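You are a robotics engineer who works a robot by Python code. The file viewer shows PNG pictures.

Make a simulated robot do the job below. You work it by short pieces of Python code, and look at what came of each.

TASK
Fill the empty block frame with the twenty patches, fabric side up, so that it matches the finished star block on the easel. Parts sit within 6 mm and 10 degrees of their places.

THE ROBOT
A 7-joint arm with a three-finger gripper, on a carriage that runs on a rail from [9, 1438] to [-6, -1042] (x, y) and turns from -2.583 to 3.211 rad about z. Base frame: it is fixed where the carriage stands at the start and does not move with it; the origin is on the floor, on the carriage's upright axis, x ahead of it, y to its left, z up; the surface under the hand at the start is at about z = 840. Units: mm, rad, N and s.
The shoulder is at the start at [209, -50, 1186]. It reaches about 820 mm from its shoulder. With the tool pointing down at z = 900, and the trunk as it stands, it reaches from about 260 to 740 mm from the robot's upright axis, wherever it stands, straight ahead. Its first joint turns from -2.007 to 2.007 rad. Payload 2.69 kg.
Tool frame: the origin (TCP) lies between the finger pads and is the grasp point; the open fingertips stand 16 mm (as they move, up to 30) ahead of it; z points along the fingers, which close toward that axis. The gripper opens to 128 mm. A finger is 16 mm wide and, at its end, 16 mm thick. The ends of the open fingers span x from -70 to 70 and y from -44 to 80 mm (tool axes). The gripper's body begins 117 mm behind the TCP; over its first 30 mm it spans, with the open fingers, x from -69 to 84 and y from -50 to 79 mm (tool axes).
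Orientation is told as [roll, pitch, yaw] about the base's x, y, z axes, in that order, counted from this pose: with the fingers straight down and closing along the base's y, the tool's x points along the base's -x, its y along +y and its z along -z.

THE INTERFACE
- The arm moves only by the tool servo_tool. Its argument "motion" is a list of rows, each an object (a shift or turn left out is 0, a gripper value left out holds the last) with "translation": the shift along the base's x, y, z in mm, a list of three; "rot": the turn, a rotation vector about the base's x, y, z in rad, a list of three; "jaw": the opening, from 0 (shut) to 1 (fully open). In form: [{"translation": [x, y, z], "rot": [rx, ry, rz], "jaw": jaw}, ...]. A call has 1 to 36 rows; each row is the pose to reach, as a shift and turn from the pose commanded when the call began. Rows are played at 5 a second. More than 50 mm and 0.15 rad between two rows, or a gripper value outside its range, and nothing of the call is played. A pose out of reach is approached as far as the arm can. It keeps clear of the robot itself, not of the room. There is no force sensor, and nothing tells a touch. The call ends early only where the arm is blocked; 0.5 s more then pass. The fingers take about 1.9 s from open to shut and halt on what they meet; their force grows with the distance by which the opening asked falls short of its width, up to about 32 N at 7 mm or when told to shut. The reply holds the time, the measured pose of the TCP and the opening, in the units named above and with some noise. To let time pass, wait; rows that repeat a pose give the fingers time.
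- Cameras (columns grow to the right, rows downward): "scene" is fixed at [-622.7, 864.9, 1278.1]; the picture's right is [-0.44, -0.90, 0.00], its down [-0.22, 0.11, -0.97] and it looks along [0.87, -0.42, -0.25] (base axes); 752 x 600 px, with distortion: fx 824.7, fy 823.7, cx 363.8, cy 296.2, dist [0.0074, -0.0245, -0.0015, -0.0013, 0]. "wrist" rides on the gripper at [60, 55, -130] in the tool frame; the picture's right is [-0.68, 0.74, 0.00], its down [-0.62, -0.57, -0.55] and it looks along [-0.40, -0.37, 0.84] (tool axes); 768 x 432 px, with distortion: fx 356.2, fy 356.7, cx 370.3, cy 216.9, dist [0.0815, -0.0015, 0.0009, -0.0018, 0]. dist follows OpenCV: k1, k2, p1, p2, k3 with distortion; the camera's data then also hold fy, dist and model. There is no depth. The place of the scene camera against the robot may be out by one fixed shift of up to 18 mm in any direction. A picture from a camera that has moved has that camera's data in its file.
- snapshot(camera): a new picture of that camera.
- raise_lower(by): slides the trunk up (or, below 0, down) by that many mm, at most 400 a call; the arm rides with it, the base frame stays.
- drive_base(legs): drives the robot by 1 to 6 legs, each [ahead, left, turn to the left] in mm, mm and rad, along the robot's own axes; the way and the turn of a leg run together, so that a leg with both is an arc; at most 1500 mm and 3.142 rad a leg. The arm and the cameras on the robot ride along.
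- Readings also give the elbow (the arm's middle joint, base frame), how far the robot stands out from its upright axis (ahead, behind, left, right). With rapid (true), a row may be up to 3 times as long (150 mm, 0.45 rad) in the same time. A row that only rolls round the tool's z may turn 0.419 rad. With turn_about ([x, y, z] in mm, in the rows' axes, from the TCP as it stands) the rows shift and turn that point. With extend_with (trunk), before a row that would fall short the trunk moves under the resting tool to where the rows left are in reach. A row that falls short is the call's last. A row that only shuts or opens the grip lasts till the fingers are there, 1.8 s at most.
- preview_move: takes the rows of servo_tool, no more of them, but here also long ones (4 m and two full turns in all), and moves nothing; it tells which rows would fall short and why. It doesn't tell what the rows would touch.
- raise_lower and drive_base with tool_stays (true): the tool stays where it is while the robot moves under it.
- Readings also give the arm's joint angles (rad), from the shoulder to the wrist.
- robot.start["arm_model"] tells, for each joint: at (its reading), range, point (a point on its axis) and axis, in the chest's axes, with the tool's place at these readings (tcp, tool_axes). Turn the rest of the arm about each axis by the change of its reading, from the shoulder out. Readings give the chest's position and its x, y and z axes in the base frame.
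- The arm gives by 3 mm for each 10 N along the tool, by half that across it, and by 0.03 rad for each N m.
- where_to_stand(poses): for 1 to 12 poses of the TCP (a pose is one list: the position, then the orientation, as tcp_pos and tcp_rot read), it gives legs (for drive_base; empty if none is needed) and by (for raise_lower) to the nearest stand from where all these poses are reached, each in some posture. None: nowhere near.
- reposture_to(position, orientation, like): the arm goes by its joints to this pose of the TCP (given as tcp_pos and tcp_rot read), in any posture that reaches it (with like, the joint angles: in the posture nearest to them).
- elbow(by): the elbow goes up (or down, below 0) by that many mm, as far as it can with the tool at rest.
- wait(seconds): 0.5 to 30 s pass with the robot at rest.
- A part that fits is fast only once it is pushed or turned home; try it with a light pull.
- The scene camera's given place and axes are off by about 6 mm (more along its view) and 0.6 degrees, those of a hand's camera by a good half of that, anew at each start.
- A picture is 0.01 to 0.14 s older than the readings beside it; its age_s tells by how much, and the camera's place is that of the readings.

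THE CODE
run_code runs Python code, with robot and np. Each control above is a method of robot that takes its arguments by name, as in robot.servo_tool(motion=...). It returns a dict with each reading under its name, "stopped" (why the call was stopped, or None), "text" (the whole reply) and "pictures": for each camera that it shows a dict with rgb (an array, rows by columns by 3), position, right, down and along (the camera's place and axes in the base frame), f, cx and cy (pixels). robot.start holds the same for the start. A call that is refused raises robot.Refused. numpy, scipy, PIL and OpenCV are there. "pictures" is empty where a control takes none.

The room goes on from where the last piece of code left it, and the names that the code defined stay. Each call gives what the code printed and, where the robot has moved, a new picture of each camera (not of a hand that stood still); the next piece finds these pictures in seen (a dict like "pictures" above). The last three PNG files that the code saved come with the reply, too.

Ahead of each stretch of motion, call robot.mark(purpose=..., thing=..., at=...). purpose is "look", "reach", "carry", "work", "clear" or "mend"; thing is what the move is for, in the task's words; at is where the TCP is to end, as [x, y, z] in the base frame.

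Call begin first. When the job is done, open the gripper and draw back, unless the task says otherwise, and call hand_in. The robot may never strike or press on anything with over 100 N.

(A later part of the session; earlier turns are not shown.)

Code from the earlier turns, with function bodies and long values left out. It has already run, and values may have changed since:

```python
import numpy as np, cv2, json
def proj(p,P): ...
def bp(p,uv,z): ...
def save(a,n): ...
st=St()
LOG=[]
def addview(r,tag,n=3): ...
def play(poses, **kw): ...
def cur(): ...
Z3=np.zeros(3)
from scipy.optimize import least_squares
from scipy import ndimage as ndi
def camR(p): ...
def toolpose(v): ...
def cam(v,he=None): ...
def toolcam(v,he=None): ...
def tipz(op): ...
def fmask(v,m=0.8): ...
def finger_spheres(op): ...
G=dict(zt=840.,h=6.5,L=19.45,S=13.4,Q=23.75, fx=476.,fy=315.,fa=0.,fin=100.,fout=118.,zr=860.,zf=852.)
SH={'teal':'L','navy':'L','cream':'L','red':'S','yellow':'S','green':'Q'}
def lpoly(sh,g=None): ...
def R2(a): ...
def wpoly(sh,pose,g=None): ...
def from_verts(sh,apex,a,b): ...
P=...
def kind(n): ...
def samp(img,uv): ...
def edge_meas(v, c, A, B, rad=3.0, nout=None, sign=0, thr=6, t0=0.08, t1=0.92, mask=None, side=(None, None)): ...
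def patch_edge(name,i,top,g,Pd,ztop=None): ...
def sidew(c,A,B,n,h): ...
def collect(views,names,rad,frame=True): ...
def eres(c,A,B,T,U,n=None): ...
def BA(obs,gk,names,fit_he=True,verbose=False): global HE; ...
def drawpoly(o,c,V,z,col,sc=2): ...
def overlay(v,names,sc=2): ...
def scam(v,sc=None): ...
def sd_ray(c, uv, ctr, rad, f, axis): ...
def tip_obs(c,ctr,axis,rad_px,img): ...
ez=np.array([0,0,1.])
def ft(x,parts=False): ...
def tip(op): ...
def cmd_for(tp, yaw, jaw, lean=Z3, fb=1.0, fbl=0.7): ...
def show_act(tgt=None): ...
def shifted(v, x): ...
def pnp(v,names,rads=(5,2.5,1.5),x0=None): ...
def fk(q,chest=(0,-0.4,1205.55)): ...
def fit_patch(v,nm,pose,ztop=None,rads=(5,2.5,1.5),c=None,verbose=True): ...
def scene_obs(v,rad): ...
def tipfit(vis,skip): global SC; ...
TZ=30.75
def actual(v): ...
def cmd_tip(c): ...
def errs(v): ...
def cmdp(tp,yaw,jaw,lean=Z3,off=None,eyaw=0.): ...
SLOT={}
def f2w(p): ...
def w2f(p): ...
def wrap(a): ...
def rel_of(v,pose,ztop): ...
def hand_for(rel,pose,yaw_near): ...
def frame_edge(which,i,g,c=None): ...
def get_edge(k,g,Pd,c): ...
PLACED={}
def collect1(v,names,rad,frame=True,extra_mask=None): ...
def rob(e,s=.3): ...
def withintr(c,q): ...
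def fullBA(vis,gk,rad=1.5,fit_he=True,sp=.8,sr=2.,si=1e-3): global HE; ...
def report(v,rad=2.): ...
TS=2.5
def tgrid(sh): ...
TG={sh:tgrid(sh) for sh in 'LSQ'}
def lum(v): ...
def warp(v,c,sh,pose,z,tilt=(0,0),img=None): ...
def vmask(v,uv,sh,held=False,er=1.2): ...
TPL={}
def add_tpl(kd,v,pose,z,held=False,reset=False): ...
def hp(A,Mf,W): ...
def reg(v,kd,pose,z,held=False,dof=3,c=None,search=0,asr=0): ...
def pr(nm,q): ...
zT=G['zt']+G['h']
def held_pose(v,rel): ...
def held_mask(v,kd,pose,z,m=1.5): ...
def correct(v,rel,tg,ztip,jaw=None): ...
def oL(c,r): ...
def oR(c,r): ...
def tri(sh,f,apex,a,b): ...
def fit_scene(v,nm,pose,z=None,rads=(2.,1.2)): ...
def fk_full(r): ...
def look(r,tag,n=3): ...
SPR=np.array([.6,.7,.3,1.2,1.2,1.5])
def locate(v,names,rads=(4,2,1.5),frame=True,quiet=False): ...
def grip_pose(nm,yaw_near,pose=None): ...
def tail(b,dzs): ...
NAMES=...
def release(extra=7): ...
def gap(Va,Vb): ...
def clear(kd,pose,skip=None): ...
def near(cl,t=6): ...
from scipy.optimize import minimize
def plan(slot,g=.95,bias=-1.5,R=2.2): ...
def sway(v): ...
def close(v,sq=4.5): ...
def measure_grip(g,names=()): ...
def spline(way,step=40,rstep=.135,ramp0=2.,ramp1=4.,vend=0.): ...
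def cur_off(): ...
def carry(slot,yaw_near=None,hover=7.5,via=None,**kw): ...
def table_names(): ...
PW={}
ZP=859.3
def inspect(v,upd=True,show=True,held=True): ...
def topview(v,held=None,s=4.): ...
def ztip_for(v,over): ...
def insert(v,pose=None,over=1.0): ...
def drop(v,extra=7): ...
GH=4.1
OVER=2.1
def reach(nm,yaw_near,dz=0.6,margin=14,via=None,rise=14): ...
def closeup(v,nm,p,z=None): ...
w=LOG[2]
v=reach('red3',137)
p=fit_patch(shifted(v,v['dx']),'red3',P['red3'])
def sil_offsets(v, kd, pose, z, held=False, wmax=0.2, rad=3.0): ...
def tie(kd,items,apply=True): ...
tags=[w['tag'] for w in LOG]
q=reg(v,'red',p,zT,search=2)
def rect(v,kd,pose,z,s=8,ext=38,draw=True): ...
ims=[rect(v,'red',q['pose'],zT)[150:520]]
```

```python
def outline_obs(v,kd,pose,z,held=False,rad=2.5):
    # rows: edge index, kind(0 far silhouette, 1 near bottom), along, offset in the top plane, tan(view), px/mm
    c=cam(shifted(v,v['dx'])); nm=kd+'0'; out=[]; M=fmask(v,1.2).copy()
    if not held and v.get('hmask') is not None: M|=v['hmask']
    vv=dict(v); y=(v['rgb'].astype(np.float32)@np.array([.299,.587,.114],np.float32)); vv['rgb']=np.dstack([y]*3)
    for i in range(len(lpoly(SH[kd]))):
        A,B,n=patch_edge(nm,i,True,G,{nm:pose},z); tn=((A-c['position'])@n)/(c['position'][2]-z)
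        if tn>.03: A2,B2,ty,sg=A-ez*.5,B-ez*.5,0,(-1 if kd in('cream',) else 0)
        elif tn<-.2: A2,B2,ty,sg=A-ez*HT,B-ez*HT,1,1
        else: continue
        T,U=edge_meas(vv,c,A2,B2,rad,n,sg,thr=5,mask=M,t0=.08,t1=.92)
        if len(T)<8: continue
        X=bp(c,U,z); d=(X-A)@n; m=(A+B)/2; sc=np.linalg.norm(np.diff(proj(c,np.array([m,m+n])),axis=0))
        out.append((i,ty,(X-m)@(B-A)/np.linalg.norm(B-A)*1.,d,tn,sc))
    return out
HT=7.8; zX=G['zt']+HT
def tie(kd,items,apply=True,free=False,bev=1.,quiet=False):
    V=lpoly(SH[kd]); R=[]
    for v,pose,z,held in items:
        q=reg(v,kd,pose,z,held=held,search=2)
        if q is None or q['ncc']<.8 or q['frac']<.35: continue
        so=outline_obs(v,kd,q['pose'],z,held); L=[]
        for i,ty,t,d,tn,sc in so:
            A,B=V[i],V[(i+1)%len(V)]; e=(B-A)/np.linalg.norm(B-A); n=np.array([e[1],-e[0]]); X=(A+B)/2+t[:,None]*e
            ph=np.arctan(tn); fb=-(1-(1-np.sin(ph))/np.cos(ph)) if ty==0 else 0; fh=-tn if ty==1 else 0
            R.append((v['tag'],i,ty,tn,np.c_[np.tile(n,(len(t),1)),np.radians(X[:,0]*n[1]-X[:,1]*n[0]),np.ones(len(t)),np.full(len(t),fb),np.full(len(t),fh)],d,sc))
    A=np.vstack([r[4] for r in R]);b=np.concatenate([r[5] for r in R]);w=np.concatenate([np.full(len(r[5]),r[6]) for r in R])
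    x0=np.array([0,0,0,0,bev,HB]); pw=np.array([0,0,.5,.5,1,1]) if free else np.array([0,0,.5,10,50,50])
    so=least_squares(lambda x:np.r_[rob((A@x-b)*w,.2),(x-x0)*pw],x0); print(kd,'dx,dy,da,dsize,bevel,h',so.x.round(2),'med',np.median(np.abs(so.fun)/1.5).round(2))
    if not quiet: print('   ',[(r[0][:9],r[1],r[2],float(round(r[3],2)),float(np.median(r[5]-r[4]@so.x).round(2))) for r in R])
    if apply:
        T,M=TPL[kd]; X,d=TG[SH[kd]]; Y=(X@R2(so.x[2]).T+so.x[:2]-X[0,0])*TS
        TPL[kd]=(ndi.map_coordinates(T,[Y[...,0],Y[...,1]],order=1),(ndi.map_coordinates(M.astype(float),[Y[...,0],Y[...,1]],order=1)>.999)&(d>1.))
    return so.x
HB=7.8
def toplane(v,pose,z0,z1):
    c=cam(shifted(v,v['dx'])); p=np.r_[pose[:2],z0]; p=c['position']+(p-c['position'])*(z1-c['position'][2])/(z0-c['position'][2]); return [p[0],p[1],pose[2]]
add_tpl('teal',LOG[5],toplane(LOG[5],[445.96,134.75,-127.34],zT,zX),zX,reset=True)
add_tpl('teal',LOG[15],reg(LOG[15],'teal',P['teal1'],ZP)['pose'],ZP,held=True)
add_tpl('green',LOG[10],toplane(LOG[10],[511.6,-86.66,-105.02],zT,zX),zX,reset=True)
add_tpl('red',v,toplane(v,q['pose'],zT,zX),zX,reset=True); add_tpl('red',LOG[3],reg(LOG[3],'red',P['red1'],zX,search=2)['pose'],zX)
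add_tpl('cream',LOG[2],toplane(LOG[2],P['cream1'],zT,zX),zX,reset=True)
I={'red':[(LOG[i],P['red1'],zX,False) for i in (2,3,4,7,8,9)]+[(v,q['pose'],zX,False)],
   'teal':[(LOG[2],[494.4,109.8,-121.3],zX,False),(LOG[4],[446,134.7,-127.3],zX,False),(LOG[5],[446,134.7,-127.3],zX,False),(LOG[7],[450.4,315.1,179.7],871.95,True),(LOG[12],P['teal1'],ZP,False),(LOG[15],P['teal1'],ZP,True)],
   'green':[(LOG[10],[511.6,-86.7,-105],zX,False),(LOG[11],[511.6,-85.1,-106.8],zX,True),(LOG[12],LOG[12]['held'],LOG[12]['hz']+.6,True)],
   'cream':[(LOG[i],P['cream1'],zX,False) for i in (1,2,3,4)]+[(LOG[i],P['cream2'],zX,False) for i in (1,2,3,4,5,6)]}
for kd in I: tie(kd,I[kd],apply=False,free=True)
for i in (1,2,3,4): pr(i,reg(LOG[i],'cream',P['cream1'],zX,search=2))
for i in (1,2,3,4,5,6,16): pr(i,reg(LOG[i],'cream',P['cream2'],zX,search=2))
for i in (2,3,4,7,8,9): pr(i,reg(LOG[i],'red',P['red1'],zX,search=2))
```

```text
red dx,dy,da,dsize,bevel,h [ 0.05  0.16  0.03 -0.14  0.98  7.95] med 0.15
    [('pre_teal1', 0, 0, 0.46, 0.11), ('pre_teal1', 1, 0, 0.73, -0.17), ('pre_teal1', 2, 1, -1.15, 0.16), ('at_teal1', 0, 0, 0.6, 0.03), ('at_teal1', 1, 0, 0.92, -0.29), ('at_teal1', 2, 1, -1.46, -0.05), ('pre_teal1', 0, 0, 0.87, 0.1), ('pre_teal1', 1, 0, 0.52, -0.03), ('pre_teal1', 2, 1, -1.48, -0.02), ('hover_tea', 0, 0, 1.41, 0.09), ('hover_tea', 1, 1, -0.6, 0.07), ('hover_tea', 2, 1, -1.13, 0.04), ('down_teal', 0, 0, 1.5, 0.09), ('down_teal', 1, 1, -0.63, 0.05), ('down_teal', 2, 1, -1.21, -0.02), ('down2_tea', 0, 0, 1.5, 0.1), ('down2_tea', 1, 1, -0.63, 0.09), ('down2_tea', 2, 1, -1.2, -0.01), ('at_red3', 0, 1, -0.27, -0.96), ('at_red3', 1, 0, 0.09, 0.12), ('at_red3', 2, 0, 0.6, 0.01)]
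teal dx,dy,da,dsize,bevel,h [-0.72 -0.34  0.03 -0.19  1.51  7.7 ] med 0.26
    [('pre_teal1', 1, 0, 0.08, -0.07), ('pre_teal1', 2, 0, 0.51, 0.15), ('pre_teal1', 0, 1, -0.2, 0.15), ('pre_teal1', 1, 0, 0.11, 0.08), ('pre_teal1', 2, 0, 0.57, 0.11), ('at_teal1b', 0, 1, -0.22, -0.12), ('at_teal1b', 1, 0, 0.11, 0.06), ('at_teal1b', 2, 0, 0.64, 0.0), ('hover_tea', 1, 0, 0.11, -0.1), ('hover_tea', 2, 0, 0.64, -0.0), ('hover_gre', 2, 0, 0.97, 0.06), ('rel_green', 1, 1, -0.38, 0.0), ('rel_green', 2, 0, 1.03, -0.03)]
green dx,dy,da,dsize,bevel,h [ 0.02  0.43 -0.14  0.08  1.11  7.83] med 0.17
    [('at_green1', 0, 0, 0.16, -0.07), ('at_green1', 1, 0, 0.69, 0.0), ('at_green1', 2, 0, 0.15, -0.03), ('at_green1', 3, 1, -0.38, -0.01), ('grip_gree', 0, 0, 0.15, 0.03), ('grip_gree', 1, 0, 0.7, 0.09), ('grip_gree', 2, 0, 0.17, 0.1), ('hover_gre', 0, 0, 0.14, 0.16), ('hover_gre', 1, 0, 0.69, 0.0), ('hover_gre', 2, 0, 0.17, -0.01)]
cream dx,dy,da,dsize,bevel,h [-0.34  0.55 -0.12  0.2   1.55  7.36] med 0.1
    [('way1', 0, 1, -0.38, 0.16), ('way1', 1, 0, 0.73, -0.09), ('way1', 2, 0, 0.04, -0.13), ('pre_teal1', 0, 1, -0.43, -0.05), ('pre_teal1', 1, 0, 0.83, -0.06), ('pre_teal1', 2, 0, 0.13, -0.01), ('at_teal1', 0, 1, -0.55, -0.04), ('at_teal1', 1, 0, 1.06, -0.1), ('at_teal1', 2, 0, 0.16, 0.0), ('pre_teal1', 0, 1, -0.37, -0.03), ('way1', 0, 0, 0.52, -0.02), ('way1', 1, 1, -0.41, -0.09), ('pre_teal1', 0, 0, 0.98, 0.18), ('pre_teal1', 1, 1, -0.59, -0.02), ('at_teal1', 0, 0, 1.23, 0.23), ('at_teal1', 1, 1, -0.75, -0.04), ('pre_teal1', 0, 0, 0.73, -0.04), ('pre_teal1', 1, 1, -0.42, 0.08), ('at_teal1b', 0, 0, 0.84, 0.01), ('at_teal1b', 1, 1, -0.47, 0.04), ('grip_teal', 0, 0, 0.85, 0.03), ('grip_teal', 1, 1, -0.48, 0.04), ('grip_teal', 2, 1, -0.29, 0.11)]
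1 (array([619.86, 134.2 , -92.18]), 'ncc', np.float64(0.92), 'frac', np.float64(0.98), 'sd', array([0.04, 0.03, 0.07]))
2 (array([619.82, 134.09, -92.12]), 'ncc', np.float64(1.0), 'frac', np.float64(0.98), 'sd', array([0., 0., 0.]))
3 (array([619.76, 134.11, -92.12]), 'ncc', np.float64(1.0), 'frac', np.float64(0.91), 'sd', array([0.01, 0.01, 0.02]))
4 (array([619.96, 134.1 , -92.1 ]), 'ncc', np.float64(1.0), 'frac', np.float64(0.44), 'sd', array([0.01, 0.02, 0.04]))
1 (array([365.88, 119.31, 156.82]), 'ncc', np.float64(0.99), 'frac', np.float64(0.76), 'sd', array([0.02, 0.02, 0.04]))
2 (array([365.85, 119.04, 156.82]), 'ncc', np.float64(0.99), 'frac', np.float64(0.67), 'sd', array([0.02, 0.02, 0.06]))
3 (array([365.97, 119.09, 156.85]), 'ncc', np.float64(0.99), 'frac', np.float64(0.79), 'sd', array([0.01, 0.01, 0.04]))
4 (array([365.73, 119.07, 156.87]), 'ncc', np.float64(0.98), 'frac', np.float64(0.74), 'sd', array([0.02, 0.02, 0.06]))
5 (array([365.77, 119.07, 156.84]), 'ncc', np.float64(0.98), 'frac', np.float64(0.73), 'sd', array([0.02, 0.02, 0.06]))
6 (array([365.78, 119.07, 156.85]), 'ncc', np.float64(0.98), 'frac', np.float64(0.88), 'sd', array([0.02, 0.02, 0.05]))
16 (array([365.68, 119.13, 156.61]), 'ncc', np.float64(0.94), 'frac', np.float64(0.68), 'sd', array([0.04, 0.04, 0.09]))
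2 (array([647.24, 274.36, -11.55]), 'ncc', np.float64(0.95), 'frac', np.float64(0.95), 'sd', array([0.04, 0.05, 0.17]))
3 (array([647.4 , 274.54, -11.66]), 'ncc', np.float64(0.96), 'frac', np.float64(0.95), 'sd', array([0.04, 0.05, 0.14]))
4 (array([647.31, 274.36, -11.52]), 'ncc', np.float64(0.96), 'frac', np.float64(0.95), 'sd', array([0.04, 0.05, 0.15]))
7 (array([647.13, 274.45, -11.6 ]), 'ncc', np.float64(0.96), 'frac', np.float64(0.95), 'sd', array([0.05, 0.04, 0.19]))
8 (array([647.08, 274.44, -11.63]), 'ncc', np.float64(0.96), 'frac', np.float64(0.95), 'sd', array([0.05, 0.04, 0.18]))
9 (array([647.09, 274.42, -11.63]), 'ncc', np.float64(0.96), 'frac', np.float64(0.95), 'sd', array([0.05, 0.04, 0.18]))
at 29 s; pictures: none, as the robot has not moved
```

```python
G.update(L=20.11,S=14.04,Q=24.4); TG_old=dict(TG)
_oo=outline_obs
def outline_obs(*a,**k): return [o for o in _oo(*a,**k) if o[1]==0 or o[4]<-.33]
for kd in I: tie(kd,I[kd],apply=True,bev=1.2,quiet=True)
for kd in I: tie(kd,I[kd],apply=False,bev=1.2,quiet=True)
def avgreg(kd,items,pose,z):
    Q=[reg(LOG[i],kd,pose,z,held=True,search=2) for i in items]; print(np.round([x['pose'] for x in Q],2)); return list(np.mean([x['pose'] for x in Q],0))
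P['teal1']=avgreg('teal',[12,13,14,15],P['teal1'],ZP); P['green1']=avgreg('green',[15],P['green1'],ZP)
P['cream1']=avgreg('cream',[2,3],P['cream1'],zX); P['cream2']=avgreg('cream',[2,3,4,5],P['cream2'],zX); P['red1']=avgreg('red',[3,7],P['red1'],zX);P['red2']=avgreg('red',[0,1],P['red2'],zX)
for n in PLACED: print(n,np.round(np.array(w2f(P[n]))-SLOT[PLACED[n]],2),near(clear(kind(n),P[n],n)))
def locate(v,names=(),rads=(4,2,1.5),frame=True,quiet=False,pts=None):
    for rad in rads:
        ob=collect1(v,[],rad,frame)
        def f(x):
            c=cam(shifted(v,x)); e=np.concatenate([eres(c,*get_edge(k,G,P,c),T,U) for _,k,T,U in ob]+[np.zeros(1)])
            ex=[] if not pts else np.concatenate([rob((proj(c,X)-U).ravel(),.5)*w for X,U,w in pts])
            return np.r_[rob(e),ex,(x-v['prior'])/SPR]
        so=least_squares(f,v['dx']); v['dx']=so.x
    v['H']=so.jac.T@so.jac; sd=np.sqrt(np.diag(np.linalg.inv(v['H']))); a,y,l=actual(v); e=errs(v)
    if not quiet: print('loc d',(so.x-v['prior']).round(1),'sd',sd[:3].round(2),'med',(np.median(np.abs(so.fun))/1.5).round(2),len(so.fun),'| tip',a.round(2),round(y,2),np.degrees(l[:2]).round(2),'| act-cmd',e[0].round(2),round(e[1],2))
def landmarks(v,names):
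    c=cam(shifted(v,v['dx'])); pts=[]
    for n in names:
        kd=kind(n); z=ZP if n in PLACED else zX
        if kd not in TPL: continue
        q=reg(v,kd,P[n],z)
        if q is None or q['frac']<.3 or q['ncc']<.85: continue
        dd=np.array(q['pose'])-P[n]
        if np.abs(dd[:2]).max()>2.5: print('  MOVED?',n,dd.round(2)); continue
        L=lpoly(SH[kd])*.5; X=np.c_[L@R2(P[n][2]).T+P[n][:2],np.full(len(L),z)]; Xm=np.c_[L@R2(q['pose'][2]).T+q['pose'][:2],np.full(len(L),z)]
        pts.append((X,proj(c,Xm),1.6*q['frac']))
    return pts
def measure_pick(v):
    nm=st.nm; kd=kind(nm); q=reg(v,kd,P[nm],zX,held=True,search=4,asr=5); q4=reg(v,kd,q['pose'],zX,held=True,dof=4)
    print(nm,'pose',np.round(q['pose'],2),'moved',(np.array(q['pose'])-P[nm]).round(1),'ncc',round(q['ncc'],2),'frac',round(q['frac'],2),'dz',q4['x'][3].round(2),'tips over table',round(actual(v)[0][2]+TZ-tip(v['open'])-G['zt'],2))
    ok=q['ncc']>.88
    if ok: P[nm]=q['pose']
    return ok
def measure_grip(g):
    nm=st.nm; q=reg(g,kind(nm),P[nm],zX,held=True,search=2); q6=reg(g,kind(nm),q['pose'],zX,held=True,dof=6)
    st.rel=rel_of(g,q['pose'],zX); print('grip ncc',round(q['ncc'],2),'frac',round(q['frac'],2),'dz,tilt%',q6['x'][3:].round(2),'rel',np.round(st.rel,2),'sticks out',round(HT-st.rel[3]-(tip(g['open'])-TZ),2))
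    return q['ncc']>.88 and np.abs(q6['x'][4:]).max()<3
def inspect(v,upd=True,show=True,held=True):
    if held:
        nm=st.nm; kd=kind(nm); v['hmask']=held_mask(v,kd,*held_pose(v,st.rel),m=3)
    v['noinner']=st.noinner
    locate(v,quiet=True); locate(v,rads=(1.5,),pts=landmarks(v,list(PLACED)))
    if held:
        hp_=held_pose(v,st.rel); q=reg(v,kd,*hp_,held=True); q6=reg(v,kd,q['pose'],hp_[1],held=True,dof=6); slip=np.array(q['pose'])-hp_[0]
        print('held slip',slip.round(2),'ncc',round(q['ncc'],2),'frac',round(q['frac'],2),'dz,tilt%',q6['x'][3:].round(2))
        st.rel=rel_of(v,q['pose'],hp_[1]); v['held']=q['pose']; v['hz']=hp_[1]; v['ok']=q['ncc']>.88 and np.abs(slip).max()<.6 and np.abs(q6['x'][4:]).max()<3 and abs(q6['x'][3])<1.
    L=[]
    for n in PLACED:
        qq=reg(v,kind(n),P[n],ZP)
        if qq is not None and qq['frac']>.3:
            dd=np.array(qq['pose'])-P[n]; good=qq['ncc']>.85
            L.append('%s %s %.2f/%.2f'%(PLACED[n],dd.round(1),qq['ncc'],qq['frac']))
            if upd and good:
                w=qq['frac']**2*.5; w0=PW.get(n,0); P[n]=list(np.array(P[n])+dd*w/(w+w0)); PW[n]=min(w0+w,1.5)
    print('  '+'; '.join(L))
    if held:
        e=np.array(q['pose'])-st.tg; e[2]=wrap(e[2]); v['e']=e; v['cl']=clear(kd,q['pose'])
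        print('vs target',e.round(2),'clear',near(v['cl']),'tips over rim',round(actual(v)[0][2]+TZ-tip(v['open'])-G['zr'],2),'bottom under rim',round(G['zr']-hp_[1]+HT,2))
    if show: save(topview(v,q['pose'] if held else None),'a.png')
def drop(v,extra=7):
    nm=st.nm; kd=kind(nm); r=release(extra); w=look(r,'rel_'+nm); p0=list(v['held'])
    w['hmask']=held_mask(w,kd,p0,ZP,m=3); w['noinner']=st.noinner; locate(w,quiet=True); locate(w,rads=(1.5,),pts=landmarks(w,list(PLACED)))
    q=reg(w,kd,p0,ZP,search=3,held=True); q6=reg(w,kd,q['pose'],ZP,dof=6,held=True)
    print('landed shift',(np.array(q['pose'])-p0).round(2),'ncc',round(q['ncc'],2),'frac',round(q['frac'],2),'| 6dof',(q6['x'][:3]-p0).round(2),'dz,tilt%',q6['x'][3:].round(2),'ncc',round(q6['ncc'],3))
    P[nm]=q['pose']; PW[nm]=q['frac']**2; print('clear',near(clear(kd,q['pose']))); PLACED[nm]=st.slot
    save(topview(w),'a.png'); w['ok']=q['ncc']>.85 and abs(q6['x'][3])<1. and np.abs(q6['x'][4:]).max()<3
    return w
if measure_pick(v):
    g=close(v); measure_grip(g)
```

```text
red dx,dy,da,dsize,bevel,h [ 0.09  0.1  -0.09 -0.02  1.2   7.8 ] med 0.12
teal dx,dy,da,dsize,bevel,h [-0.32 -0.27  0.08  0.    1.2   7.8 ] med 0.24
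green dx,dy,da,dsize,bevel,h [ 0.02  0.41 -0.15  0.05  1.2   7.8 ] med 0.2
cream dx,dy,da,dsize,bevel,h [-0.38  0.44 -0.12  0.04  1.2   7.79] med 0.11
red dx,dy,da,dsize,bevel,h [ 0.    0.01 -0.01 -0.02  1.2   7.8 ] med 0.12
teal dx,dy,da,dsize,bevel,h [-0.01 -0.01 -0.02  0.    1.2   7.8 ] med 0.24
green dx,dy,da,dsize,bevel,h [-0.01  0.08  0.01  0.03  1.2   7.8 ] med 0.15
cream dx,dy,da,dsize,bevel,h [-0.02  0.03 -0.02  0.05  1.2   7.79] med 0.11
[[451.84 316.01 180.28]
 [451.77 316.   180.31]
 [451.78 315.98 180.31]
 [451.78 315.99 180.3 ]]
[[405.23 239.78   0.36]]
[[620.27 134.45 -92.23]
 [620.21 134.48 -92.24]]
[[365.99 118.5  156.72]
 [366.11 118.56 156.75]
 [365.9  118.52 156.78]
 [365.94 118.52 156.73]]
[[647.5  274.62 -11.75]
 [647.23 274.53 -11.68]]
[[ 831.19  -18.43 -117.35]
 [ 831.53  -18.5  -117.5 ]]
teal1 [0.12 0.76 0.35] {'green_nearright': 2.99}
green1 [-0.66 -0.49  0.41] {'wnear': 0.61, 'wright': 0.79, 'teal_near': 2.99}
red3 pose [ 357.01  -19.5  -130.4 ] moved [ 0.5 -0.   2.4] ncc 1.0 frac 0.83 dz -0.0 tips over table 4.45
t 29.4 tcp [357.2, -20.1, 873.8] rot [  0.     0.11 139.34] open 29.2 | cmd [356.4 -19.2 872.5] 139.56 q [1.051, -1.541, 0.665, 2.44, -0.038, 0.042, -1.925] chest [-0.5, 1.1, 1180.3]
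expected 29.4
grip ncc 0.99 frac 0.68 dz,tilt% [0.3  0.4  0.19] rel [ 0.18  0.3  89.88  3.7 ] sticks out 4.28
at 29 s; pictures: scene, wrist
```

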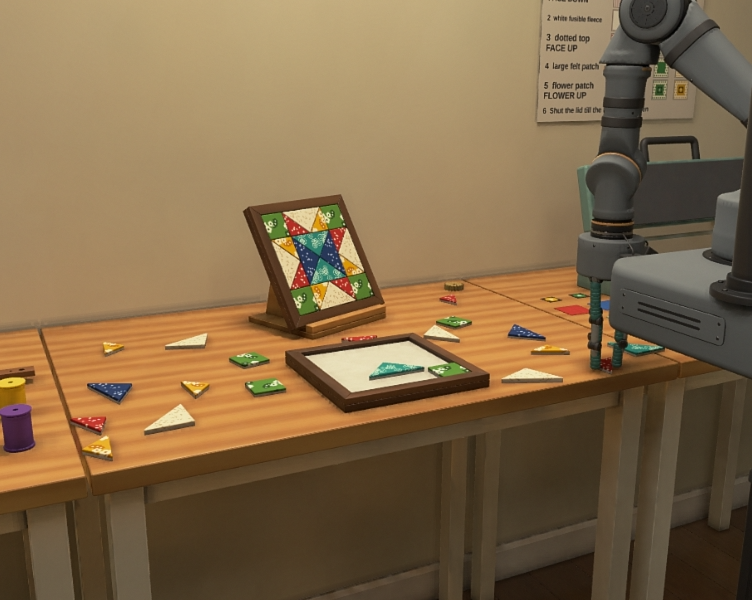

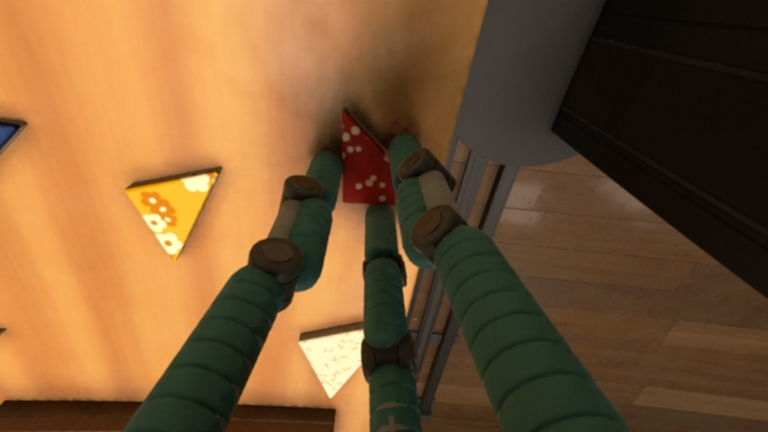

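```python
def measure_grip(g):
    nm=st.nm; kd=kind(nm); q=reg(g,kd,P[nm],zX,held=True,search=2); q4=reg(g,kd,q['pose'],zX,held=True,dof=4); q6=reg(g,kd,q['pose'],zX,held=True,dof=6)
    z=zX+.6*float(np.clip(q4['x'][3],-.7,.7)); q=reg(g,kd,q['pose'],z,held=True)
    st.rel=rel_of(g,q['pose'],z); print('grip ncc',round(q['ncc'],2),'frac',round(q['frac'],2),'dz,tilt%',q6['x'][3:].round(2),'rel',np.round(st.rel,2),'sticks out',round(HT-st.rel[3]-(tip(g['open'])-TZ),2))
    return q['ncc']>.88 and np.abs(q6['x'][4:]).max()<3
measure_grip(g)
v=carry('red_near',45,hover=8.5); inspect(v)
```

```text
grip ncc 0.99 frac 0.68 dz,tilt% [0.3  0.4  0.19] rel [ 0.12  0.36 89.87  3.87] sticks out 4.11
red_near target off [-1.38 -0.59  0.06] {'wnear': 0.95, 'teal_near': 2.76, 'green_nearright': 0.95} | insert off [0.95 0.96 0.28] {'wnear': 1.97, 'teal_near': 1.97, 'green_nearright': 1.97}
t 33.6 tcp [417.3, 279.6, 899.5] rot [-0.06  0.   45.38] open 29.2 | cmd [415.9 278.7 898.2] 45.43 q [0.333, -1.342, 0.808, 1.744, -0.176, 0.684, 0.04] chest [-0.5, 1.2, 1180.3]
loc d [-0.  -1.6 -0.6 -0.7 -1.4 -0.8] sd [0.06 0.08 0.08] med 0.1 312 | tip [415.7  279.74 867.77] 45.38 [ 0.   -0.04] | act-cmd [0.27 0.61 0.32] -0.05
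held slip [-0.02 -0.01  0.03] ncc 0.98 frac 0.68 dz,tilt% [ 0.55 -0.4   0.41]
  green_nearright [-0.2 -0.1 -0. ] 0.98/0.73
vs target [0.6  0.76 0.27] clear {'wnear': 1.62, 'teal_near': 2.31, 'green_nearright': 1.78} tips over rim 8.6 bottom under rim -4.49
at 34 s; pictures: scene, wrist, a.png
```

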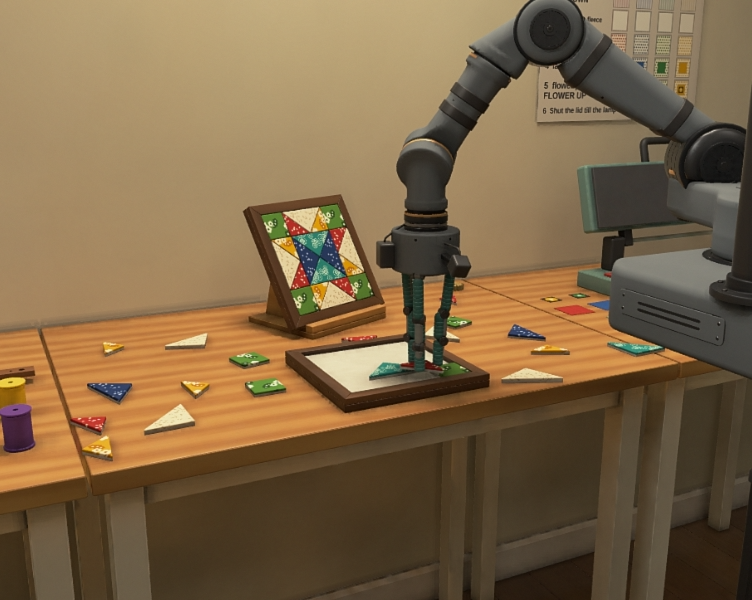

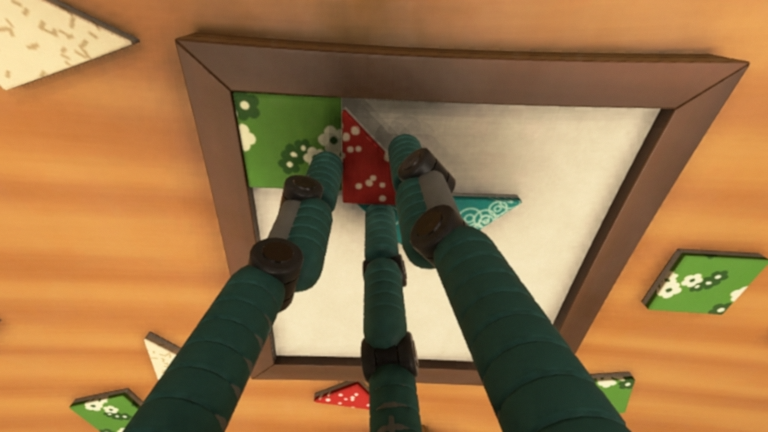

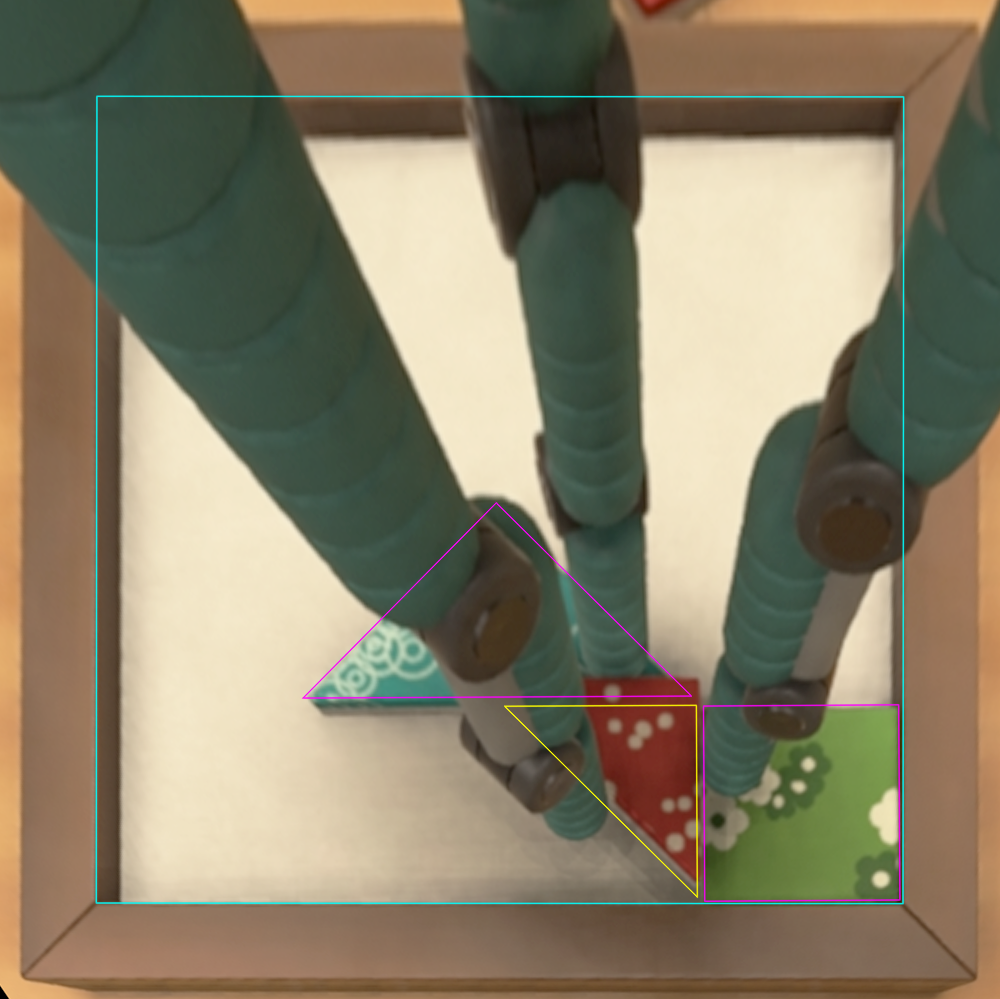

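```python
ORDER=['red_near','cream_near','yellow_right','cream_right','red_right','green_farright','navy_right','teal_far','yellow_far','cream_far','red_far','yellow_near','green_nearleft','navy_left','red_left','cream_left','yellow_left','green_farleft']
def sep(Va,Vb):
    best=(-1e9,None)
    for sgn,A,B in ((1,Va,Vb),(-1,Vb,Va)):
        e=np.roll(A,-1,0)-A; n=np.stack([e[:,1],-e[:,0]],1); n/=np.linalg.norm(n,axis=1)[:,None]
        g=((B[None]-A[:,None])*n[:,None]).sum(2).min(1); i=g.argmax()
        if g[i]>best[0]: best=(g[i],sgn*n[i])
    return best
def layout(g0=.9,cap=2.3,verbose=False):
    done=set(PLACED.values()); rem=[s_ for s_ in ORDER if s_ not in done]; n=len(rem)
    fixed={PLACED[k]:wpoly(SH[kind(k)],w2f(P[k])) for k in PLACED}; nom=[wpoly(SH[s_.split('_')[0]],SLOT[s_]) for s_ in rem]
    x=np.zeros(5*n+1)  # dx,dy,ix,iy,c ... ; last: slack of g0
    for it in range(3):
        A=[];b=[]
        def add(terms,const):
            r=np.zeros(5*n+1)
            for i,val in terms: r[i:i+len(val)]+=val
            A.append(r);b.append(const)
        for k in range(n):
            for o,needc in ((0,False),(2,True)):
                d=x[5*k+o:5*k+o+2]; V=nom[k]; ct=[(5*k+4,[-1.])] if needc else [(5*n,[1.])]; c0=0 if needc else -g0
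                for ax in (0,1):
                    for sg in (1,-1):
                        gp=G['fin']-(sg*V[:,ax]).max()
                        if gp<8: add([(5*k+o,-sg*np.eye(2)[ax])]+ct,gp+c0)
                for W in fixed.values():
                    gp,nn=sep(W,V+d)
                    if gp<8: add([(5*k+o,nn)]+ct,gp-nn@d+c0)
                for j in range(k):
                    dj=x[5*j:5*j+2]; gp,nn=sep(nom[j]+dj,V+d)
                    if gp<8: add([(5*k+o,nn),(5*j,-nn)]+ct,gp-nn@(d-dj)+c0)
        A=np.array(A);b=np.array(b)
        def f(x):
            X=x[:-1].reshape(n,5); dd=X[:,2:4]-X[:,:2]; sh=cap-X[:,4]
            val=(sh**2).sum()+.015*(X[:,:2]**2).sum()+.01*(dd**2).sum()+40*x[-1]**2+3*x[-1]
            gr=np.c_[.03*X[:,:2]-.02*dd,.02*dd,-2*sh]; return val,np.r_[gr.ravel(),80*x[-1]+3]
        so=minimize(f,x,jac=True,method='SLSQP',bounds=[(-2.8,2.8),(-2.8,2.8),(-6,6),(-6,6),(None,cap)]*n+[(0,2)],constraints=[{'type':'ineq','fun':lambda x:A@x+b,'jac':lambda x:A}],options={'maxiter':300}); x=so.x
    X=x[:-1].reshape(n,5)
    if verbose:
        for s_,r in zip(rem,X): print('  ',s_,r.round(2))
    print('layout: gap',round(g0-x[-1],2),'least insert room',[(rem[i],float(X[i,4].round(2))) for i in np.argsort(X[:,4])[:4]])
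    return dict(zip(rem,X))
def plan(slot,verbose=False,**kw):
    ORDER.remove(slot); ORDER.insert(0,slot); X=layout(verbose=verbose,**kw)[slot]; kd=slot.split('_')[0]; s0=np.array(SLOT[slot],float)
    tg=np.array(f2w(s0+[X[0],X[1],0])); ins=np.array(f2w(s0+[X[2],X[3],0]))
    print(slot,'target off',X[:2].round(2),near(clear(kd,tg),4),'| insert off',np.round(ins-tg,2),near(clear(kd,ins),4)); return tg,ins
st.tg,st.ins=plan('red_near',verbose=True)
v=insert(v,over=OVER+.3); inspect(v,show=False)
```

```text
red_near [ 0.33  0.93 -0.49  0.78  1.82]
   cream_near [-0.41 -0.    0.06  1.09  1.51]
   yellow_right [-0.85 -0.64  0.48 -0.09  2.22]
   cream_right [-1.22 -0.56  1.97  0.76  2.21]
   red_right [-1.58 -0.64 -0.59  0.34  2.29]
   green_farright [ 0.56 -0.56 -0.67  0.67  2.12]
   navy_right [-1.63 -0.96  0.74  0.02  1.87]
   teal_far [-0.66 -2.37  0.32 -0.36  2.26]
   yellow_far [-0.29 -0.25  0.22  0.32  2.09]
   cream_far [ 0.46 -0.35 -0.33  0.6   1.78]
   red_far [ 0.49 -0.77  0.22  0.66  2.09]
   yellow_near [-0.26 -0.21 -0.64  0.88  1.67]
   green_nearleft [-0.27  0.01 -0.02  0.02  1.43]
   navy_left [ 1.38 -0.77  1.34  1.23  2.27]
   red_left [-0.27 -0.25  0.39  0.45  1.86]
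   cream_left [-0.3   0.45  0.76 -0.39  1.84]
   yellow_left [-0.77  0.07  0.74  0.17  2.14]
   green_farleft [-0.1  -0.1  -0.26 -0.26  1.71]
layout: gap 0.89 least insert room [('green_nearleft', 1.43), ('cream_near', 1.51), ('yellow_near', 1.67), ('green_farleft', 1.71)]
red_near target off [0.33 0.93] {'wnear': 2.64, 'teal_near': 1.0, 'green_nearright': 2.46} | insert off [-0.82 -0.15  0.  ] {'wnear': 1.82, 'teal_near': 1.82, 'green_nearright': 2.32}
t 34.7 tcp [417.3, 280.2, 893.3] rot [-0.06  0.   45.38] open 29.2 | cmd [416.2 279.3 892. ] 45.1 q [0.333, -1.342, 0.826, 1.74, -0.171, 0.667, 0.045] chest [-0.5, 1.2, 1180.3]
loc d [-0.3 -1.9 -0.4 -0.2 -1.  -0.3] sd [0.06 0.07 0.07] med 0.1 313 | tip [415.94 280.2  861.69] 45.37 [ 0.01 -0.06] | act-cmd [0.23 0.45 0.44] 0.27
held slip [-0.01  0.   -0.03] ncc 0.98 frac 0.68 dz,tilt% [ 0.66 -0.6   0.3 ]
  green_nearright [-0.2 -0.  -0. ] 0.98/0.71
vs target [-0.88 -0.3   0.29] clear {'wnear': 1.84, 'teal_near': 2.05, 'green_nearright': 2.24} tips over rim 2.52 bottom under rim 1.59
at 35 s; pictures: scene, wrist
```

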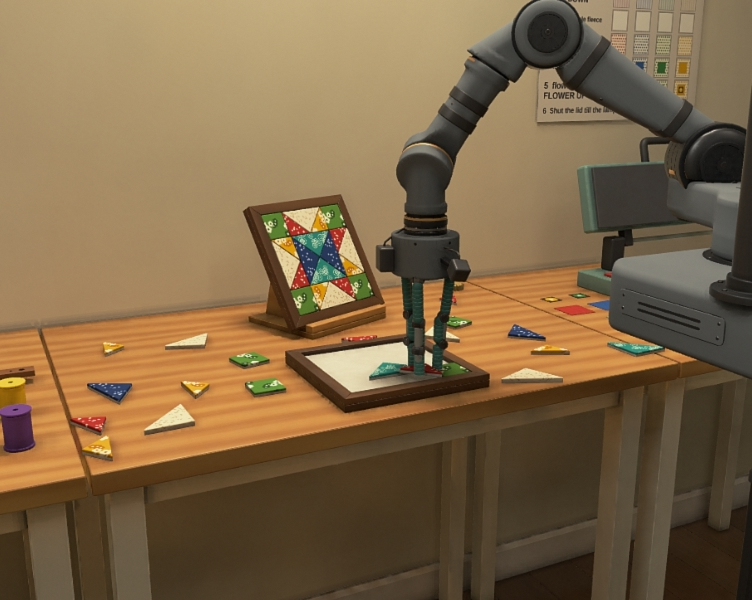

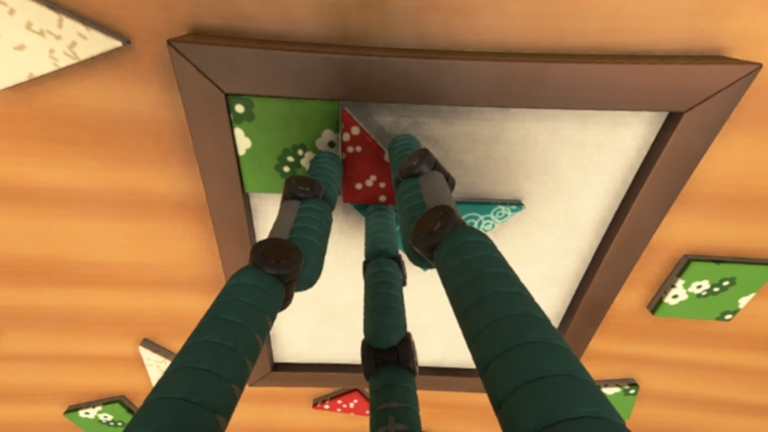

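```python
_sat=sep
def sep(Va,Vb):
    g,nn=_sat(Va,Vb)
    if g<=0.05 or g>8: return g,nn
    best=(1e9,None)
    for sgn,A,B in ((1,Va,Vb),(-1,Vb,Va)):
        e=np.roll(A,-1,0)-A; t=np.clip(((B[None]-A[:,None])*e[:,None]).sum(2)/(e*e).sum(1)[:,None],0,1)
        D=B[None]-(A[:,None]+t[...,None]*e[:,None]); d=np.linalg.norm(D,axis=2); i=np.unravel_index(d.argmin(),d.shape)
        if d[i]<best[0]: best=(d[i],sgn*D[i]/d[i])
    return best
def gap(Va,Vb): return sep(Va,Vb)[0]
import inspect as _i
def layout(g0=.9,cap=2.2,verbose=False,iters=8):
    done=set(PLACED.values()); rem=[s_ for s_ in ORDER if s_ not in done]; n=len(rem)
    fixed={PLACED[k]:wpoly(SH[kind(k)],w2f(P[k])) for k in PLACED}; nom=[wpoly(SH[s_.split('_')[0]],SLOT[s_]) for s_ in rem]
    x=np.zeros(5*n+1)
    for it in range(iters):
        A=[];b=[]
        def add(terms,const):
            r=np.zeros(5*n+1)
            for i,val in terms: r[i:i+len(val)]+=val
            A.append(r);b.append(const)
        for k in range(n):
            for o,needc in ((0,False),(2,True)):
                d=x[5*k+o:5*k+o+2]; V=nom[k]; ct=[(5*k+4,[-1.])] if needc else [(5*n,[1.])]; c0=0 if needc else -g0
                for ax in (0,1):
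                    for sg in (1,-1):
                        gp=G['fin']-(sg*V[:,ax]).max()
                        if gp<8: add([(5*k+o,-sg*np.eye(2)[ax])]+ct,gp+c0)
                for W in fixed.values():
                    gp,nn=sep(W,V+d)
                    if gp<8: add([(5*k+o,nn)]+ct,gp-nn@d+c0)
                for j in range(k):
                    dj=x[5*j:5*j+2]; gp,nn=sep(nom[j]+dj,V+d)
                    if gp<8: add([(5*k+o,nn),(5*j,-nn)]+ct,gp-nn@(d-dj)+c0)
        A=np.array(A);b=np.array(b)
        def f(x):
            X=x[:-1].reshape(n,5); dd=X[:,2:4]-X[:,:2]; sh=cap-X[:,4]
            val=(sh**2).sum()+.012*(X[:,:2]**2).sum()+.01*(dd**2).sum()+40*x[-1]**2+6*x[-1]
            gr=np.c_[.024*X[:,:2]-.02*dd,.02*dd,-2*sh]; return val,np.r_[gr.ravel(),80*x[-1]+6]
        so=minimize(f,x,jac=True,method='SLSQP',bounds=[(-2.8,2.8),(-2.8,2.8),(-6,6),(-6,6),(None,cap)]*n+[(0,2)],constraints=[{'type':'ineq','fun':lambda x:A@x+b,'jac':lambda x:A}],options={'maxiter':300}); x=so.x
    X=x[:-1].reshape(n,5)
    if verbose:
        for s_,r in zip(rem,X): print('  ',s_,r.round(2))
    print('layout: gap',round(g0-x[-1],2),'least insert room',[(rem[i],float(X[i,4].round(2))) for i in np.argsort(X[:,4])[:4]])
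    return dict(zip(rem,X))
st.tg,st.ins=plan('red_near',verbose=True)
```

```text
red_near [-0.14 -0.05 -0.49  0.28  1.82]
   cream_near [-0.47 -0.23  0.06  0.58  1.51]
   yellow_right [-0.87 -0.65  0.4  -0.14  2.17]
   cream_right [-1.21 -0.55  1.73  0.67  2.12]
   red_right [-1.55 -0.65 -0.64  0.26  2.19]
   green_farright [ 0.02 -0.51 -0.65  0.65  2.1 ]
   navy_right [-1.6  -0.95  1.32  0.26  2.11]
   teal_far [-0.66 -2.31 -0.23 -0.94  2.18]
   yellow_far [-0.32 -0.25  0.22  0.37  2.09]
   cream_far [ 0.48 -0.37 -0.33  0.57  1.78]
   red_far [ 0.51 -0.78  0.22  0.62  2.09]
   yellow_near [-0.29 -0.49 -0.64  0.6   1.67]
   green_nearleft [ 0.06 -0.06  0.12 -0.12  1.57]
   navy_left [ 1.35 -0.72  1.35  1.08  2.17]
   red_left [ 0.04 -0.42  1.2   0.19  2.12]
   cream_left [-0.29  0.5   0.83 -0.36  1.81]
   yellow_left [-0.78  0.09  0.69  0.19  2.12]
   green_farleft [-0.12 -0.12 -0.27 -0.27  1.71]
layout: gap 0.9 least insert room [('cream_near', 1.51), ('green_nearleft', 1.57), ('yellow_near', 1.67), ('green_farleft', 1.71)]
red_near target off [-0.14 -0.05] {'wnear': 2.17, 'teal_near': 1.48, 'green_nearright': 1.49} | insert off [-0.34  0.33  0.  ] {'wnear': 1.82, 'teal_near': 1.82, 'green_nearright': 1.82}
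at 35 s; pictures: none, as the robot has not moved
```

```python
def finish(v,tol=.45):
    e=np.array(v['held'])-st.tg; e[2]=wrap(e[2]); arm={'L':.9,'S':.6,'Q':.55}[SH[kind(st.nm)]]
    over=actual(v)[0][2]+TZ-tip(v['open'])-G['zr']
    if np.hypot(e[0],e[1])+abs(e[2])*arm*.6>tol or over>OVER+.7:
        v=insert(v,st.tg,over=OVER); inspect(v,show=False)
    if v['ok'] and min(v['cl'].values())>.35 and np.hypot(*v['e'][:2])<.7: return drop(v)
    print('NOT RELEASED'); return v
w=finish(v)
```

```text
t 35.1 tcp [417.7, 278.1, 893.7] rot [ 0.06 -0.17 44.92] open 29.2 | cmd [416.6 278.6 891.6] 44.81 q [0.337, -1.344, 0.826, 1.744, -0.171, 0.663, 0.052] chest [-0.4, 1.1, 1180.3]
loc d [-0.3 -1.5 -0.2  0.1 -1.1 -1. ] sd [0.05 0.07 0.07] med 0.09 316 | tip [416.41 278.42 861.33] 44.87 [ 0.05 -0.06] | act-cmd [ 0.3  -0.65  0.51] 0.06
held slip [ 0. -0. -0.] ncc 0.98 frac 0.68 dz,tilt% [ 0.57 -0.59  0.6 ]
  green_nearright [-0.1 -0.1 -0.1] 0.98/0.69
vs target [ 0.08 -1.1  -0.21] clear {'wnear': 2.2, 'teal_near': 1.29, 'green_nearright': 0.36} tips over rim 2.16 bottom under rim 1.95
NOT RELEASED
at 35 s; pictures: scene, wrist
```

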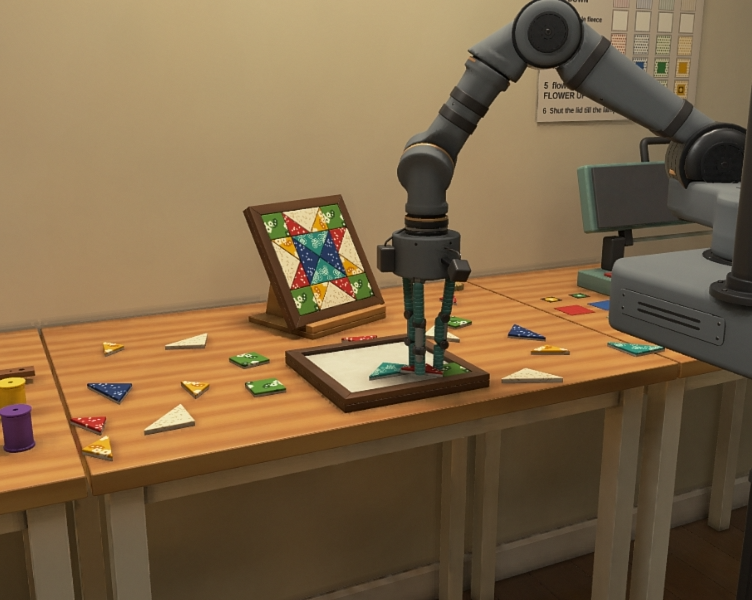

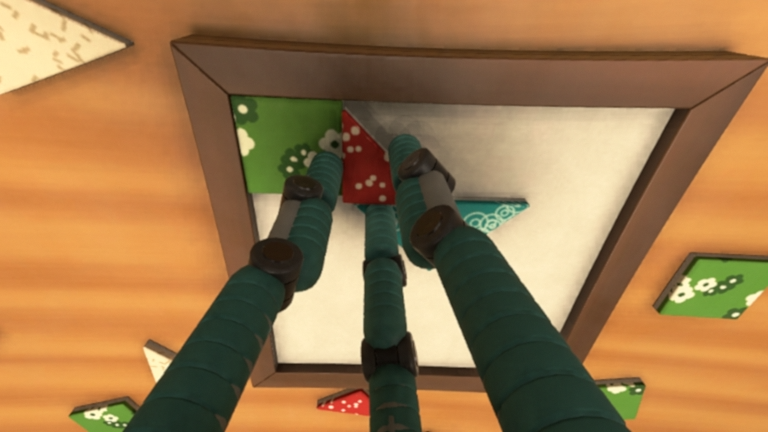

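```python
v=w
v=insert(v,np.array(st.tg)+[0,-.3,0],over=OVER); inspect(v,show=False)
if v['ok'] and min(v['cl'].values())>.35 and np.hypot(*v['e'][:2])<.7: w=drop(v)
```

```text
t 35.6 tcp [417.2, 279.9, 892.8] rot [ 0.06 -0.11 44.92] open 29.2 | cmd [416.5 279.4 891.5] 45.02 q [0.335, -1.34, 0.826, 1.74, -0.171, 0.668, 0.051] chest [-0.5, 1.1, 1180.3]
loc d [-0.4 -1.6 -0.5 -0.5 -1.7  1.1] sd [0.05 0.07 0.07] med 0.11 318 | tip [416.5  279.38 861.62] 44.86 [-0.02 -0.03] | act-cmd [ 0.46 -0.5   0.86] -0.16
held slip [0.   0.01 0.02] ncc 0.98 frac 0.68 dz,tilt% [ 0.48 -0.47  0.41]
  green_nearright [-0.1 -0.1 -0.2] 0.98/0.71
vs target [ 0.17 -0.14 -0.2 ] clear {'wnear': 2.29, 'teal_near': 1.2, 'green_nearright': 1.35} tips over rim 2.45 bottom under rim 1.66
t 36.2 tcp [417.2, 280.0, 892.8] rot [ 0.06 -0.11 44.92] open 36.4 | cmd [416.5 279.4 891.5] 45.02 q [0.333, -1.34, 0.826, 1.74, -0.171, 0.668, 0.051] chest [-0.5, 1.1, 1180.3]
loc d [-0.  -1.9 -0.5 -0.6 -1.8 -0.2] sd [0.06 0.07 0.07] med 0.12 309 | tip [416.55 279.52 861.57] 44.86 [-0.03 -0.04] | act-cmd [ 0.51 -0.35  0.81] -0.16
landed shift [0.05 0.05 0.52] ncc 0.98 frac 0.78 | 6dof [-0.14  0.05  0.52] dz,tilt% [ 0.43  0.33 -0.37] ncc 0.985
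clear {'wnear': 2.47, 'teal_near': 1.45, 'green_nearright': 1.51}
at 36 s; pictures: scene, wrist, a.png
```

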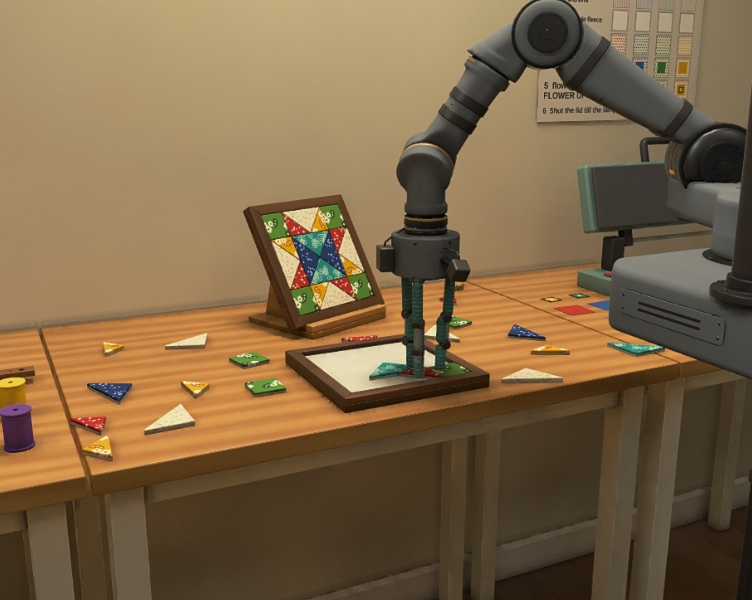

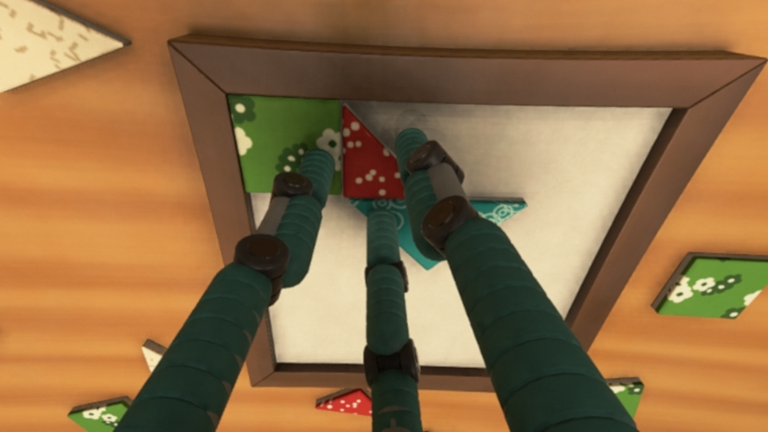

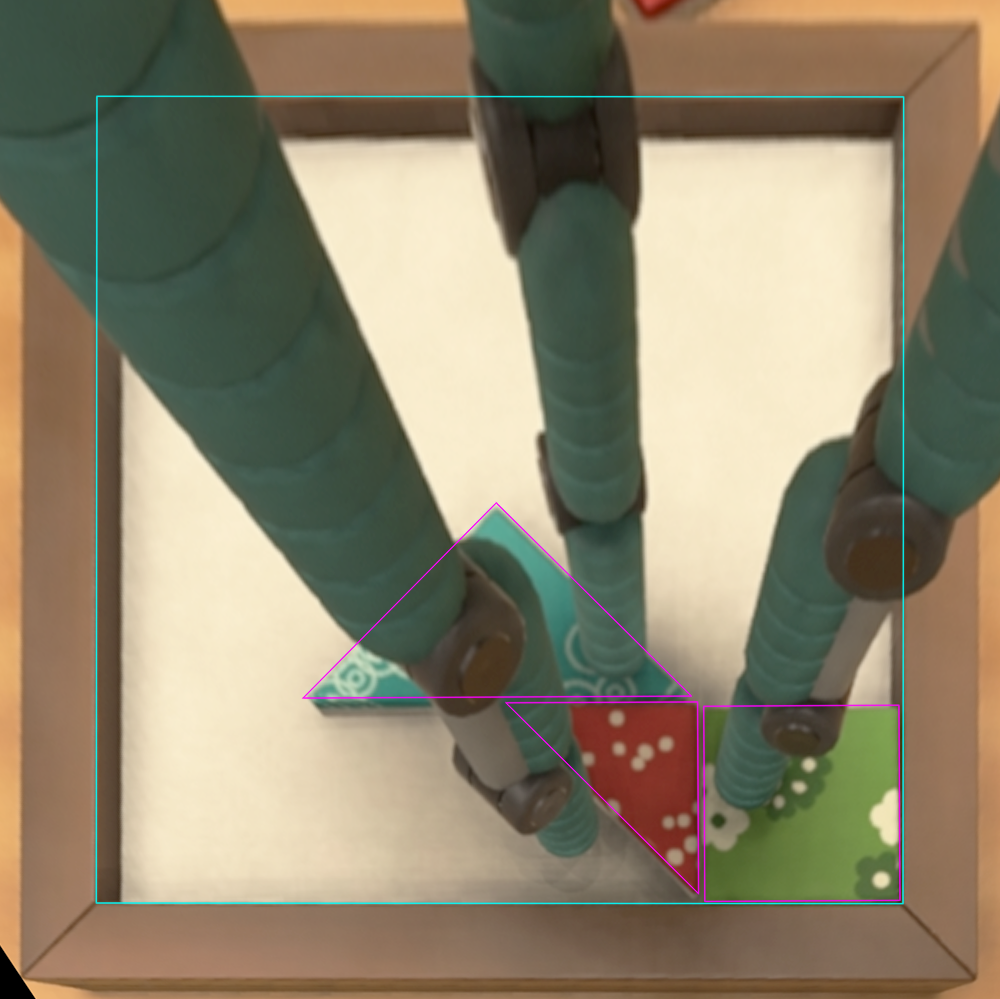

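```python
def carry(slot,yaw_near=None,hover=8.,via=None,**kw):
    nm=st.nm; st.slot=slot; st.tg,st.ins=plan(slot,**kw); rel=st.rel
    xy,yw=hand_for(rel,st.ins,yaw_near); a=cur(); j=a[3]
    b=cmdp(np.r_[xy,G['zr']+hover-(TZ-tip(st.last['opening']))],yw,j)
    robot.mark(purpose='carry',thing=NAMES[kind(nm)],at=[float(x) for x in b[0]-[0,0,hover-2]])
    d=b[0][:2]-a[0][:2]; D=np.linalg.norm(d); u=np.r_[d/D,0]; zc=G['zr']+TZ+30; dy=yw-a[1]
    way=[a,(a[0]+[0,0,16],a[1],Z3,j),(np.r_[a[0][:2],zc]+u*min(35,D*.2),a[1]+dy*.15,Z3,j)]
    if via is not None: way.append((np.r_[via,zc],a[1]+dy*.5,Z3,j))
    way+=[(np.r_[b[0][:2],zc-4]-u*min(22,D*.2),yw-dy*.06,Z3,j),(b[0]+[0,0,7]+u*1.5,yw,Z3,j)]
    rows=spline(way,vend=.1)+[(b[0]+[0,0,3]+u*.5,yw,Z3,j),b]
    r=play(rows); return look(r,'hover_'+nm)
OFF=np.array([.4,.3,.45])
def pick(nm,yaw_near,**kw):
    v=reach(nm,yaw_near,**kw); locate(v,quiet=True)
    p0=np.array(P[nm]); ok=measure_pick(v); d=np.array(P[nm])-p0
    if not ok or np.hypot(*d[:2])>6: print('CHECK PICK'); return None
    g=close(v)
    return g if measure_grip(g) else print('CHECK GRIP')
def place(slot,yaw_near,**kw):
    v=carry(slot,yaw_near,**kw); inspect(v,show=False)
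    if not v['ok']: print('CHECK HOLD'); return v
    return put(v)
def put(v):
    v=insert(v,over=OVER+.2); inspect(v,show=False)
    if not v['ok']: print('CHECK INSERT'); return v
    for k in range(3):
        e=v['e']; arm={'L':.9,'S':.6,'Q':.55}[SH[kind(st.nm)]]; over=actual(v)[0][2]+TZ-tip(v['open'])-G['zr']
        if np.hypot(e[0],e[1])<.5 and abs(e[2])*arm<.45 and over<OVER+.8 and min(v['cl'].values())>.5: return drop(v)
        if k==2: break
        v=insert(v,st.tg,over=OVER); inspect(v,show=False)
        if not v['ok']: break
    print('NOT RELEASED'); return v
g=pick('cream2',67)
if g is not None:
    v=carry('cream_near',90); inspect(v)
```

```text
t 38.5 tcp [367.5, 117.2, 873.2] rot [-0.06  0.17 66.69] open 55.5 | cmd [366.7 117.8 873.2] 66.75 q [0.712, -1.578, 0.707, 2.25, -0.063, 0.215, -0.346] chest [-0.4, 1.1, 1180.3]
cream2 pose [365.89 118.73 156.75] moved [-0.1  0.2  0. ] ncc 0.95 frac 0.86 dz -0.25 tips over table 4.51
t 39.4 tcp [366.2, 118.4, 873.9] rot [-0.06  0.17 66.69] open 41.9 | cmd [365.7 118.7 873.2] 66.75 q [0.71, -1.58, 0.705, 2.25, -0.063, 0.216, -0.34] chest [-0.5, 1.1, 1180.3]
expected 41.8
grip ncc 0.87 frac 0.75 dz,tilt% [-1.21  1.03  1.88] rel [ 0.03  0.4  90.05  2.77] sticks out 5.03
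CHECK GRIP
at 39 s; pictures: scene, wrist
```

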